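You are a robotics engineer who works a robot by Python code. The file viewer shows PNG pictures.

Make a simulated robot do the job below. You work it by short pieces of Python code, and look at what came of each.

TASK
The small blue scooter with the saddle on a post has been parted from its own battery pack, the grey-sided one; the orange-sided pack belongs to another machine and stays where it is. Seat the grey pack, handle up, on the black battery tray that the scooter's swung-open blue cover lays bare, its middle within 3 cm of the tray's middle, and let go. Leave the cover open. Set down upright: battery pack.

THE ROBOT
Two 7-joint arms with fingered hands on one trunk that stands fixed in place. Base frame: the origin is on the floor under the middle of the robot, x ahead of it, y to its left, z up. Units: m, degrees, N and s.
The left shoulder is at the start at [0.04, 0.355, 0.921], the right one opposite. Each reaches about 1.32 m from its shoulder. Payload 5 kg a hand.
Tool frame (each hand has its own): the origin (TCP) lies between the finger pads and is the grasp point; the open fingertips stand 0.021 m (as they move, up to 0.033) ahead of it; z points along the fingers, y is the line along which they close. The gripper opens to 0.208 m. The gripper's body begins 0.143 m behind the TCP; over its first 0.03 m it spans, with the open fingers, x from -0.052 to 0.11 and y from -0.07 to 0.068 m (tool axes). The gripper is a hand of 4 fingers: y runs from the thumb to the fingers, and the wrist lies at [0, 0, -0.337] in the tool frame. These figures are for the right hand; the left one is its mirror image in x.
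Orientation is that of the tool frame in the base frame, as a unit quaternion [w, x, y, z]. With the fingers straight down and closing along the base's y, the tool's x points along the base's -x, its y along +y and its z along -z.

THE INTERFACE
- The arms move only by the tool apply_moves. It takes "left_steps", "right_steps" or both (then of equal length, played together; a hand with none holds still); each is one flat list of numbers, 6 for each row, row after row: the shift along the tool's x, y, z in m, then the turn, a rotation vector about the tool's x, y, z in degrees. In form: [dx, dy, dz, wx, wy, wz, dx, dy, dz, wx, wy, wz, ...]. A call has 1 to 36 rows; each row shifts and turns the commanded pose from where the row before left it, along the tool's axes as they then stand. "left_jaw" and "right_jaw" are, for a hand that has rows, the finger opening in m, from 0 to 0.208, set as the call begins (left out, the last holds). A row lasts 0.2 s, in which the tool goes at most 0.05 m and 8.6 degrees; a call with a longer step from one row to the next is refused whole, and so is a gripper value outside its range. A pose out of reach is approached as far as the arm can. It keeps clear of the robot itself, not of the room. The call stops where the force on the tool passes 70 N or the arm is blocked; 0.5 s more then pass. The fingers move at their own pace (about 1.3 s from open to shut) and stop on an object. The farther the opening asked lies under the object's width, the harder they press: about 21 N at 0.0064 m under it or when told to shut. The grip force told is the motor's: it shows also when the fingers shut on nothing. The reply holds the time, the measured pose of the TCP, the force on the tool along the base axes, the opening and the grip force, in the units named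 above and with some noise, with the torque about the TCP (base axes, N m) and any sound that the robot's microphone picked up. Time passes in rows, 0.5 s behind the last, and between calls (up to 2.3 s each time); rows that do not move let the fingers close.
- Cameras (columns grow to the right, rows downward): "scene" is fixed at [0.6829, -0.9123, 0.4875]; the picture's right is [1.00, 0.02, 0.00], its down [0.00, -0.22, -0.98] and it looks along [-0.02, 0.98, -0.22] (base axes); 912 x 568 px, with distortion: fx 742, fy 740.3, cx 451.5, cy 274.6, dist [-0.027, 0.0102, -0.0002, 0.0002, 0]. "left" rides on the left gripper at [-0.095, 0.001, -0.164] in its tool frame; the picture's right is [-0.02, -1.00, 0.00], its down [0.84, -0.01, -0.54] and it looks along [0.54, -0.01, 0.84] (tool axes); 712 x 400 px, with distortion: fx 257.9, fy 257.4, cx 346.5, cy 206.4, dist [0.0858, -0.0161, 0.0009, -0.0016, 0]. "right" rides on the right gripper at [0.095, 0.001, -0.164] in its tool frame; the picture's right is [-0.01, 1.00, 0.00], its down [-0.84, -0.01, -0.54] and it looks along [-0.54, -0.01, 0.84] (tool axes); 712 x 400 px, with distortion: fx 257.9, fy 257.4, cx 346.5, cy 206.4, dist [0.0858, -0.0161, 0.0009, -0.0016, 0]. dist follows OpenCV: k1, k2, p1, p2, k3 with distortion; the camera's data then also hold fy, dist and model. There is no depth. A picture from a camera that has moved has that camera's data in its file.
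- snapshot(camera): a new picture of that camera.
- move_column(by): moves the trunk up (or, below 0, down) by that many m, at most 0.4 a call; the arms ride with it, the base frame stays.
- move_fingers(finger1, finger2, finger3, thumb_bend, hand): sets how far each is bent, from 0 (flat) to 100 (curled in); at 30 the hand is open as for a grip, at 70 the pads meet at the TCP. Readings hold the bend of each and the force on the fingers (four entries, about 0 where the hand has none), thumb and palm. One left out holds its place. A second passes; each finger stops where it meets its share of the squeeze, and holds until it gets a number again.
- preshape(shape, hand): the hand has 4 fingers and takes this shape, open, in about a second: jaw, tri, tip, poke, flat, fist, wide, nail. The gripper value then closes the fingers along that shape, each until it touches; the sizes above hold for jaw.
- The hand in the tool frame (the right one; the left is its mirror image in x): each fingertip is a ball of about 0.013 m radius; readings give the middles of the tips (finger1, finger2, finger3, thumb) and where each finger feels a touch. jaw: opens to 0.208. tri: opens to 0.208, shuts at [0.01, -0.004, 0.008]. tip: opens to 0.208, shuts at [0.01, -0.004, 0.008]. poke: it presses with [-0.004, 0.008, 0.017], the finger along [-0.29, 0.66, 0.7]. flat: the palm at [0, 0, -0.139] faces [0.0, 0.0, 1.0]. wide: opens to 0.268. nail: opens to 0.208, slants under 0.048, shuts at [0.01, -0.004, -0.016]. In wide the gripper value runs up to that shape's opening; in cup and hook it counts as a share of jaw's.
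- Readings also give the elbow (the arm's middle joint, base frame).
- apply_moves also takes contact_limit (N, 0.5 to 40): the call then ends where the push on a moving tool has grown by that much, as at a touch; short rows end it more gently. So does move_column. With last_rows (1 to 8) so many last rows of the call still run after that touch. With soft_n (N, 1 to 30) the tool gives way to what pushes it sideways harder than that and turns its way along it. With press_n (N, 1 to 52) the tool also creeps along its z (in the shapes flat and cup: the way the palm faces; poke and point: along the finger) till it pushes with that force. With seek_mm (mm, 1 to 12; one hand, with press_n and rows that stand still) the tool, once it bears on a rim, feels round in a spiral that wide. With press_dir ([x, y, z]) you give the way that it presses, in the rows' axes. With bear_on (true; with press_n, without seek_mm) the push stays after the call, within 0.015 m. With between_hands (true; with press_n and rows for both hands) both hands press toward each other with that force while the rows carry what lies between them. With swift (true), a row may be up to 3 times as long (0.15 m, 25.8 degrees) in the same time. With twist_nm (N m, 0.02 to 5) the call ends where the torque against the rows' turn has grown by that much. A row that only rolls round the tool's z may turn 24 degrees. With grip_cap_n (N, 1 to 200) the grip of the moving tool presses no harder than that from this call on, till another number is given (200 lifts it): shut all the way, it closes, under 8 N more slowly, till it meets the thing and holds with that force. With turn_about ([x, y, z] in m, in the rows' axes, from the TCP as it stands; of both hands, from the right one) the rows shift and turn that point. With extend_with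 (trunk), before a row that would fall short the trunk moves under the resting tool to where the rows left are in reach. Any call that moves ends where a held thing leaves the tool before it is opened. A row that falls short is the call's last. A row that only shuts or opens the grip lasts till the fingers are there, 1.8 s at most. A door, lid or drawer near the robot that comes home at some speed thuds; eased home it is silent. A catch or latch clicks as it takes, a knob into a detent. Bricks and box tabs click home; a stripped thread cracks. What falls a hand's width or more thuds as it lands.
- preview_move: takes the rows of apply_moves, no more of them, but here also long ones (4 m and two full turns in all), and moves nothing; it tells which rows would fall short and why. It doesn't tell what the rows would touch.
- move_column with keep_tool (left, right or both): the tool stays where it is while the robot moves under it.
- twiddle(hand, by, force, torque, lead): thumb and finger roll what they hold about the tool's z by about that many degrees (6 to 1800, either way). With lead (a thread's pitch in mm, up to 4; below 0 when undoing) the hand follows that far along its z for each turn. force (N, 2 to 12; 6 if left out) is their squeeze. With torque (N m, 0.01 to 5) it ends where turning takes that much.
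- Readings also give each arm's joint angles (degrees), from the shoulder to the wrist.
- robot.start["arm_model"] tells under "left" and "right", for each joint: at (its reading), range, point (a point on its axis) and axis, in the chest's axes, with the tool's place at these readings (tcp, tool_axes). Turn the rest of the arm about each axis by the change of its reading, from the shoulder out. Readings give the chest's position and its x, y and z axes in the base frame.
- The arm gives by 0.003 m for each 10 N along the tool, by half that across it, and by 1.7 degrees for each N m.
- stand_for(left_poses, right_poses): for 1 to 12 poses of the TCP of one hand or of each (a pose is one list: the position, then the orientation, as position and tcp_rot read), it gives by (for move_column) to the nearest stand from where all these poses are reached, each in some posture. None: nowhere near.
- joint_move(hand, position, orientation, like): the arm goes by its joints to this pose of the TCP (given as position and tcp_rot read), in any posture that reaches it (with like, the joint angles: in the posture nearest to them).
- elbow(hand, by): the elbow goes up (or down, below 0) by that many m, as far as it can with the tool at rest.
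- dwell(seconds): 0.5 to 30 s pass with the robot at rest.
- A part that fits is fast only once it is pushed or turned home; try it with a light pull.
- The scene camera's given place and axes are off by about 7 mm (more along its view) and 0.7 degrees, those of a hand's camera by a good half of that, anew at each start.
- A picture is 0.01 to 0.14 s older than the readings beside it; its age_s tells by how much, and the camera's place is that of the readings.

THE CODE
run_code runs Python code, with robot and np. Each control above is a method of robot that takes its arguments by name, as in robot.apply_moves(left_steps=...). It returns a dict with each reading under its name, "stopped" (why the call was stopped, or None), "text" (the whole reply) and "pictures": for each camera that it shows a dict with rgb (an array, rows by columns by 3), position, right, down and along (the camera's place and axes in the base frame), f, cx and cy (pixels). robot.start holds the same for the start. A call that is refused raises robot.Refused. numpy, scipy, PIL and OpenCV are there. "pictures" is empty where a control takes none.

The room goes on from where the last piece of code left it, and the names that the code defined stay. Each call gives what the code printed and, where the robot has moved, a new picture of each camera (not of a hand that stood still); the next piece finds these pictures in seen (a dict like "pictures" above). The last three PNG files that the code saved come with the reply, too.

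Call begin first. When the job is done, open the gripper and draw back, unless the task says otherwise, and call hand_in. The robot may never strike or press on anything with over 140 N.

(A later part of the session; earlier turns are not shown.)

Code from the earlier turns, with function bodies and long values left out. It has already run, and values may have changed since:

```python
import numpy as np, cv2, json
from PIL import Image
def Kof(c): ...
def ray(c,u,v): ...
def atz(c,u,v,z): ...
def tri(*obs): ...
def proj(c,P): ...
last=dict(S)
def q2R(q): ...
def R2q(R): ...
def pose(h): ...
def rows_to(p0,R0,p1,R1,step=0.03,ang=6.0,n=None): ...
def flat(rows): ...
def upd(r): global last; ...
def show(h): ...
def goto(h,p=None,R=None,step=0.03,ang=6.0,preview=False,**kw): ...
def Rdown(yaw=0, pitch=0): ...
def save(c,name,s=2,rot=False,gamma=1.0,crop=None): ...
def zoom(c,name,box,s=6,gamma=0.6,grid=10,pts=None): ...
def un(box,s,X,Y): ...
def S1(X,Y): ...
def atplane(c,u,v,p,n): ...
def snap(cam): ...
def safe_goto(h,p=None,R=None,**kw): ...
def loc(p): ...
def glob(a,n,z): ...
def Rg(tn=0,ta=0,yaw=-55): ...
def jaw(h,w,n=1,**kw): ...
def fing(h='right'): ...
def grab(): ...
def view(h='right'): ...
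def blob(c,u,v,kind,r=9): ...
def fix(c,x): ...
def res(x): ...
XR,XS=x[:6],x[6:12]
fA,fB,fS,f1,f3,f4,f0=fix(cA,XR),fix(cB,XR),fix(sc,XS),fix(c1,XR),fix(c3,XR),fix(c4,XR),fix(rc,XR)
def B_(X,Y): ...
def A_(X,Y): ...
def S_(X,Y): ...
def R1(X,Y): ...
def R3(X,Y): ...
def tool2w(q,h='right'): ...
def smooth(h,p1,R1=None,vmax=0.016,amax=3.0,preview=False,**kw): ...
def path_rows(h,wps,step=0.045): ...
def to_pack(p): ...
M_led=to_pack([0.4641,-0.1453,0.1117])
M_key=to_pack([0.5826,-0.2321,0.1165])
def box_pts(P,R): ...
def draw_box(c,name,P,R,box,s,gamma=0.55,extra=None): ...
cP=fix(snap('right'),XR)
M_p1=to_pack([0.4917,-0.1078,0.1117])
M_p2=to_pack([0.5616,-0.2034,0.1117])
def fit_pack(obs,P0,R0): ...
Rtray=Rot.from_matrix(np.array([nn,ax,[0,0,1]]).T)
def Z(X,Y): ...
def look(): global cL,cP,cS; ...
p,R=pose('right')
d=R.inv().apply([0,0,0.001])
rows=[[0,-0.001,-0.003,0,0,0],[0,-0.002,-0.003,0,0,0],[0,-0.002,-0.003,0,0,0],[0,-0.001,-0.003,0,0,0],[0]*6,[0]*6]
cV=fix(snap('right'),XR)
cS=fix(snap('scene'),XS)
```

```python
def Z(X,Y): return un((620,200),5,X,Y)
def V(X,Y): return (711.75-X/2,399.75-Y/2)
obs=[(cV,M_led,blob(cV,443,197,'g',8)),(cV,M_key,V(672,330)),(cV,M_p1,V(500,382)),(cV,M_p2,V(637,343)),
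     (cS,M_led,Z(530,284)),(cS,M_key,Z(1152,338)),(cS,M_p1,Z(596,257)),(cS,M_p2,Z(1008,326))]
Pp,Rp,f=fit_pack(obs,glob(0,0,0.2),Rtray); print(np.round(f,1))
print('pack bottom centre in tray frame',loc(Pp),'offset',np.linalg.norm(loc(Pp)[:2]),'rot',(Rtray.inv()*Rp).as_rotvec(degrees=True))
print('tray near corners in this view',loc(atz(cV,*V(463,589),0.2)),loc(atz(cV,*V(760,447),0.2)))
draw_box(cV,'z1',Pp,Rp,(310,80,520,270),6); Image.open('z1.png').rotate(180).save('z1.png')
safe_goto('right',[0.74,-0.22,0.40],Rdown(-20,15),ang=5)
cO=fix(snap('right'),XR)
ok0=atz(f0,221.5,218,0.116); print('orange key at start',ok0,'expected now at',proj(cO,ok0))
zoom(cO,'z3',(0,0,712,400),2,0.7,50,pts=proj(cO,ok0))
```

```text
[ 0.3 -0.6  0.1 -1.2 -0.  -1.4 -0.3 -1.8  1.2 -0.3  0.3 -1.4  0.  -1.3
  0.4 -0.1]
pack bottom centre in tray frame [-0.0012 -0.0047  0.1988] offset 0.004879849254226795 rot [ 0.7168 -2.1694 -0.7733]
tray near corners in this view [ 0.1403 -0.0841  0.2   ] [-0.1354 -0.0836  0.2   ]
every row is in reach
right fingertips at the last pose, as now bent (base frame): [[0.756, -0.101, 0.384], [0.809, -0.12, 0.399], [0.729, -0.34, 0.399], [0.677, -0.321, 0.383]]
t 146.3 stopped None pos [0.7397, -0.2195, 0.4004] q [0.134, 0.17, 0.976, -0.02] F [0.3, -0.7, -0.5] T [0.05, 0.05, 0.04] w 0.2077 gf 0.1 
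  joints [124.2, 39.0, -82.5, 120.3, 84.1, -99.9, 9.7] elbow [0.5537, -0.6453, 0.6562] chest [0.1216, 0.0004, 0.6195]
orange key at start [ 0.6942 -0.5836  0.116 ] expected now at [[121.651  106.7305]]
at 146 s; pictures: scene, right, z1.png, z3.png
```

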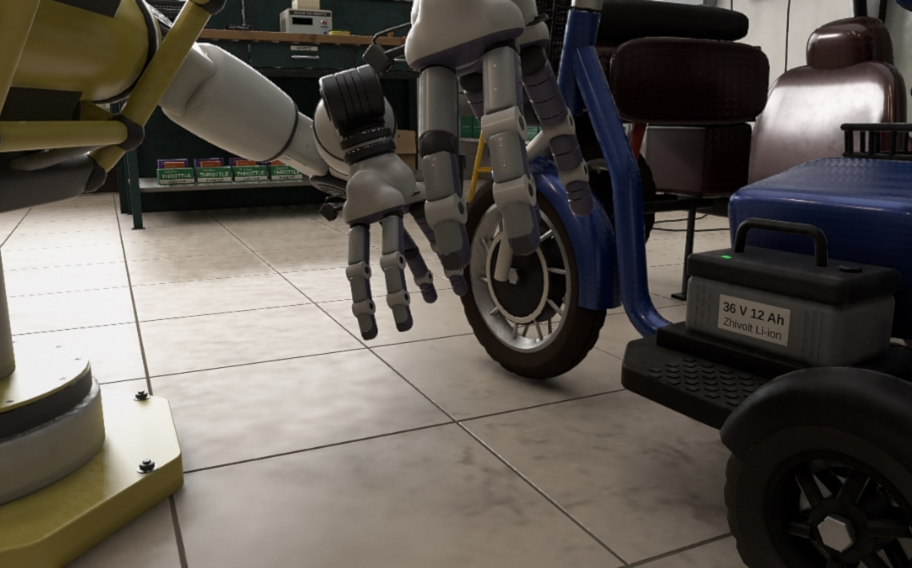

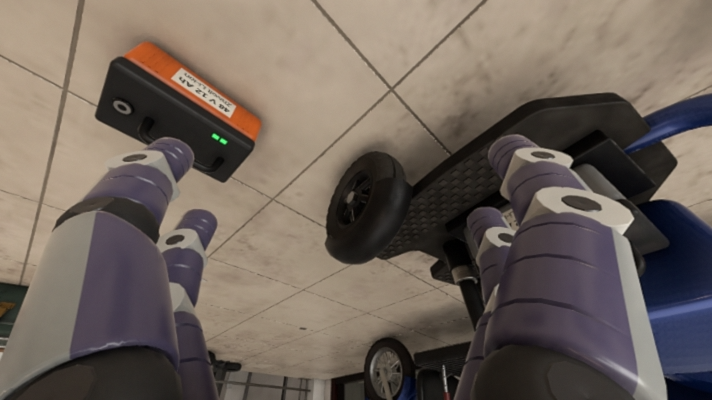

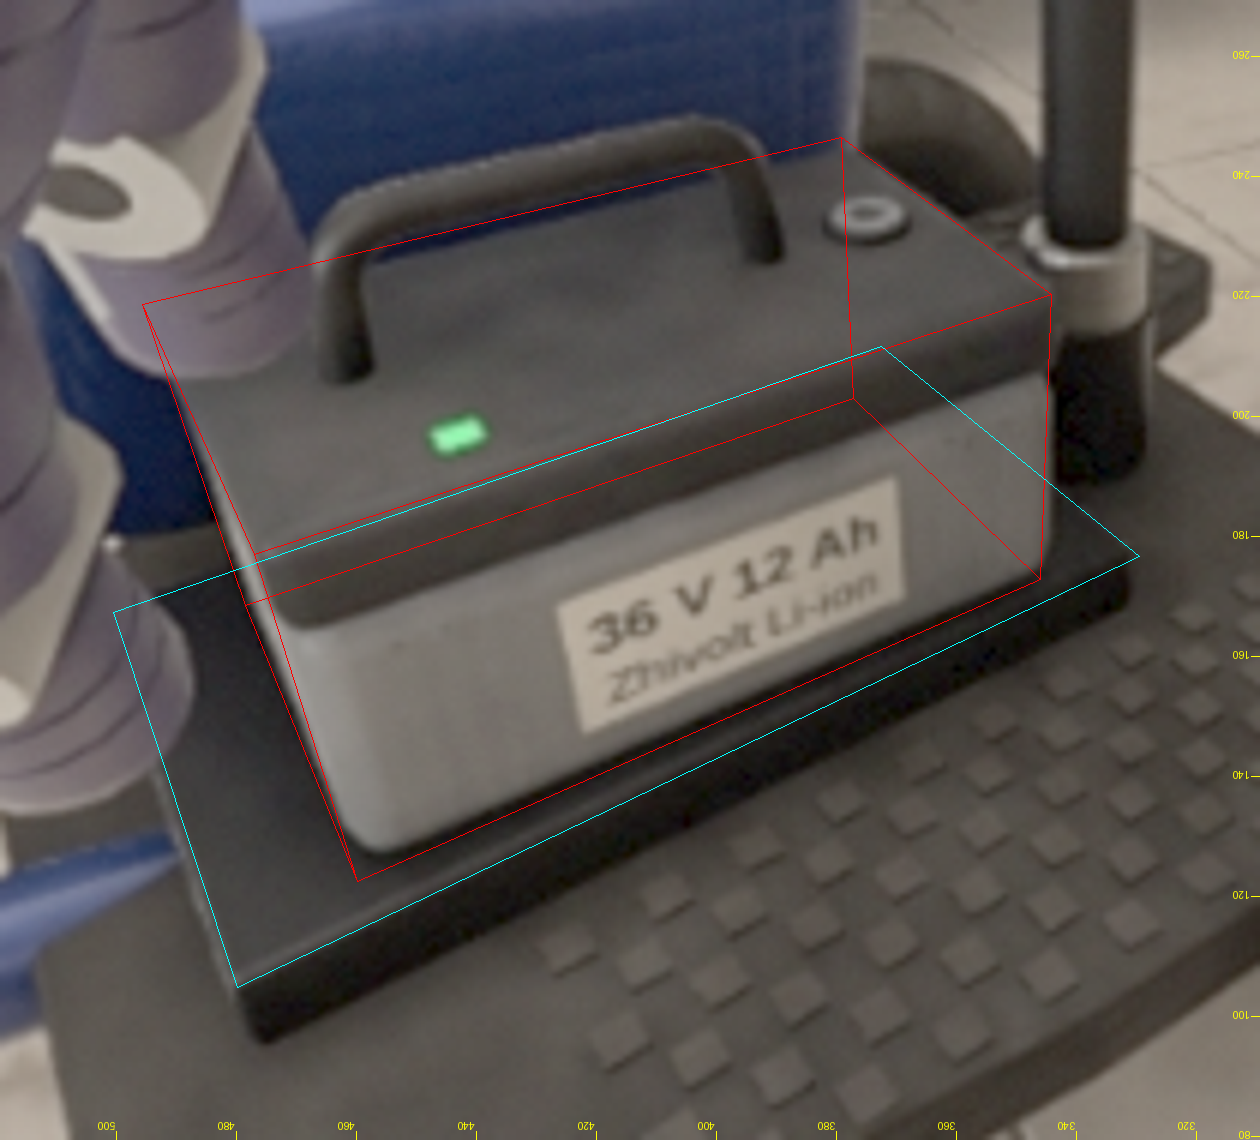

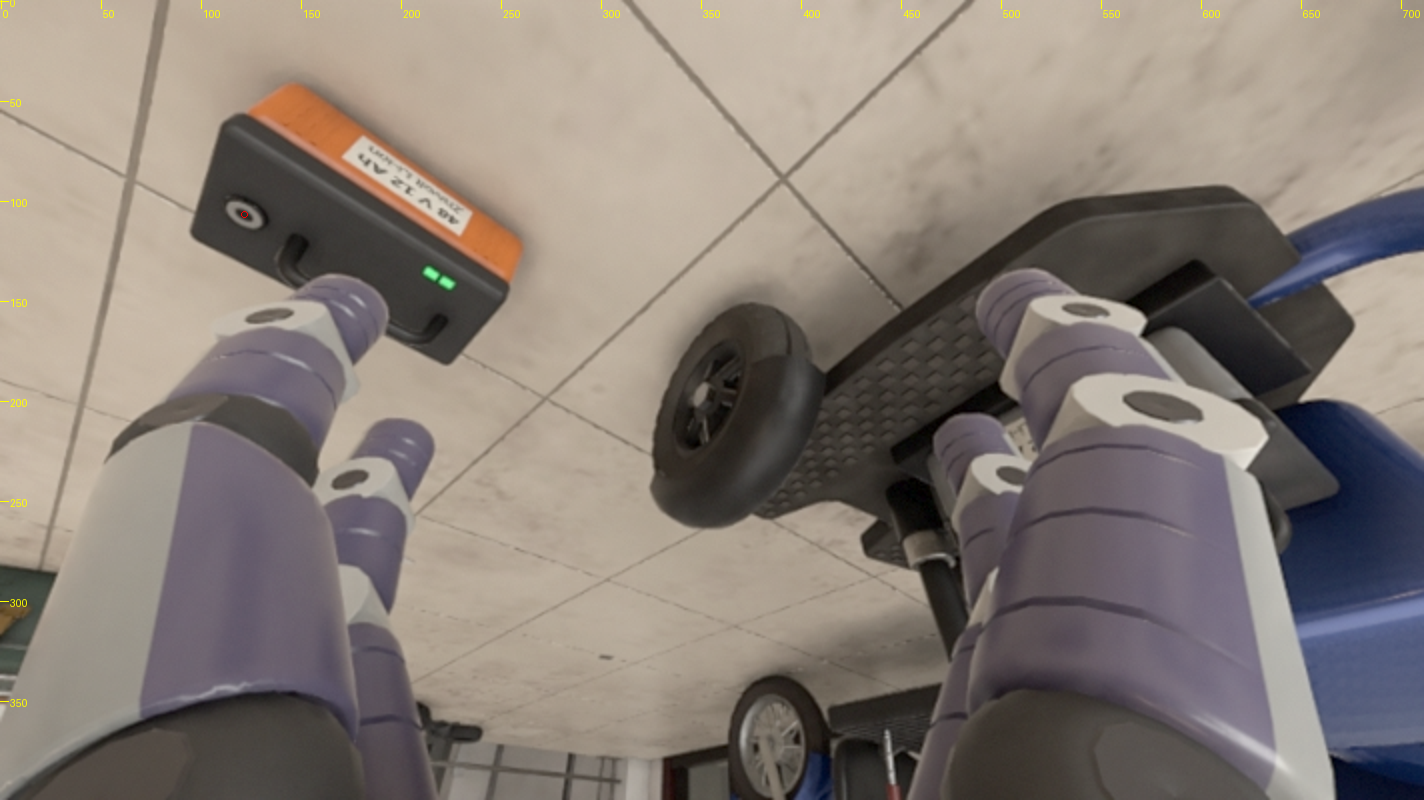

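Request:
hand_in()

```text
Handed in.
```

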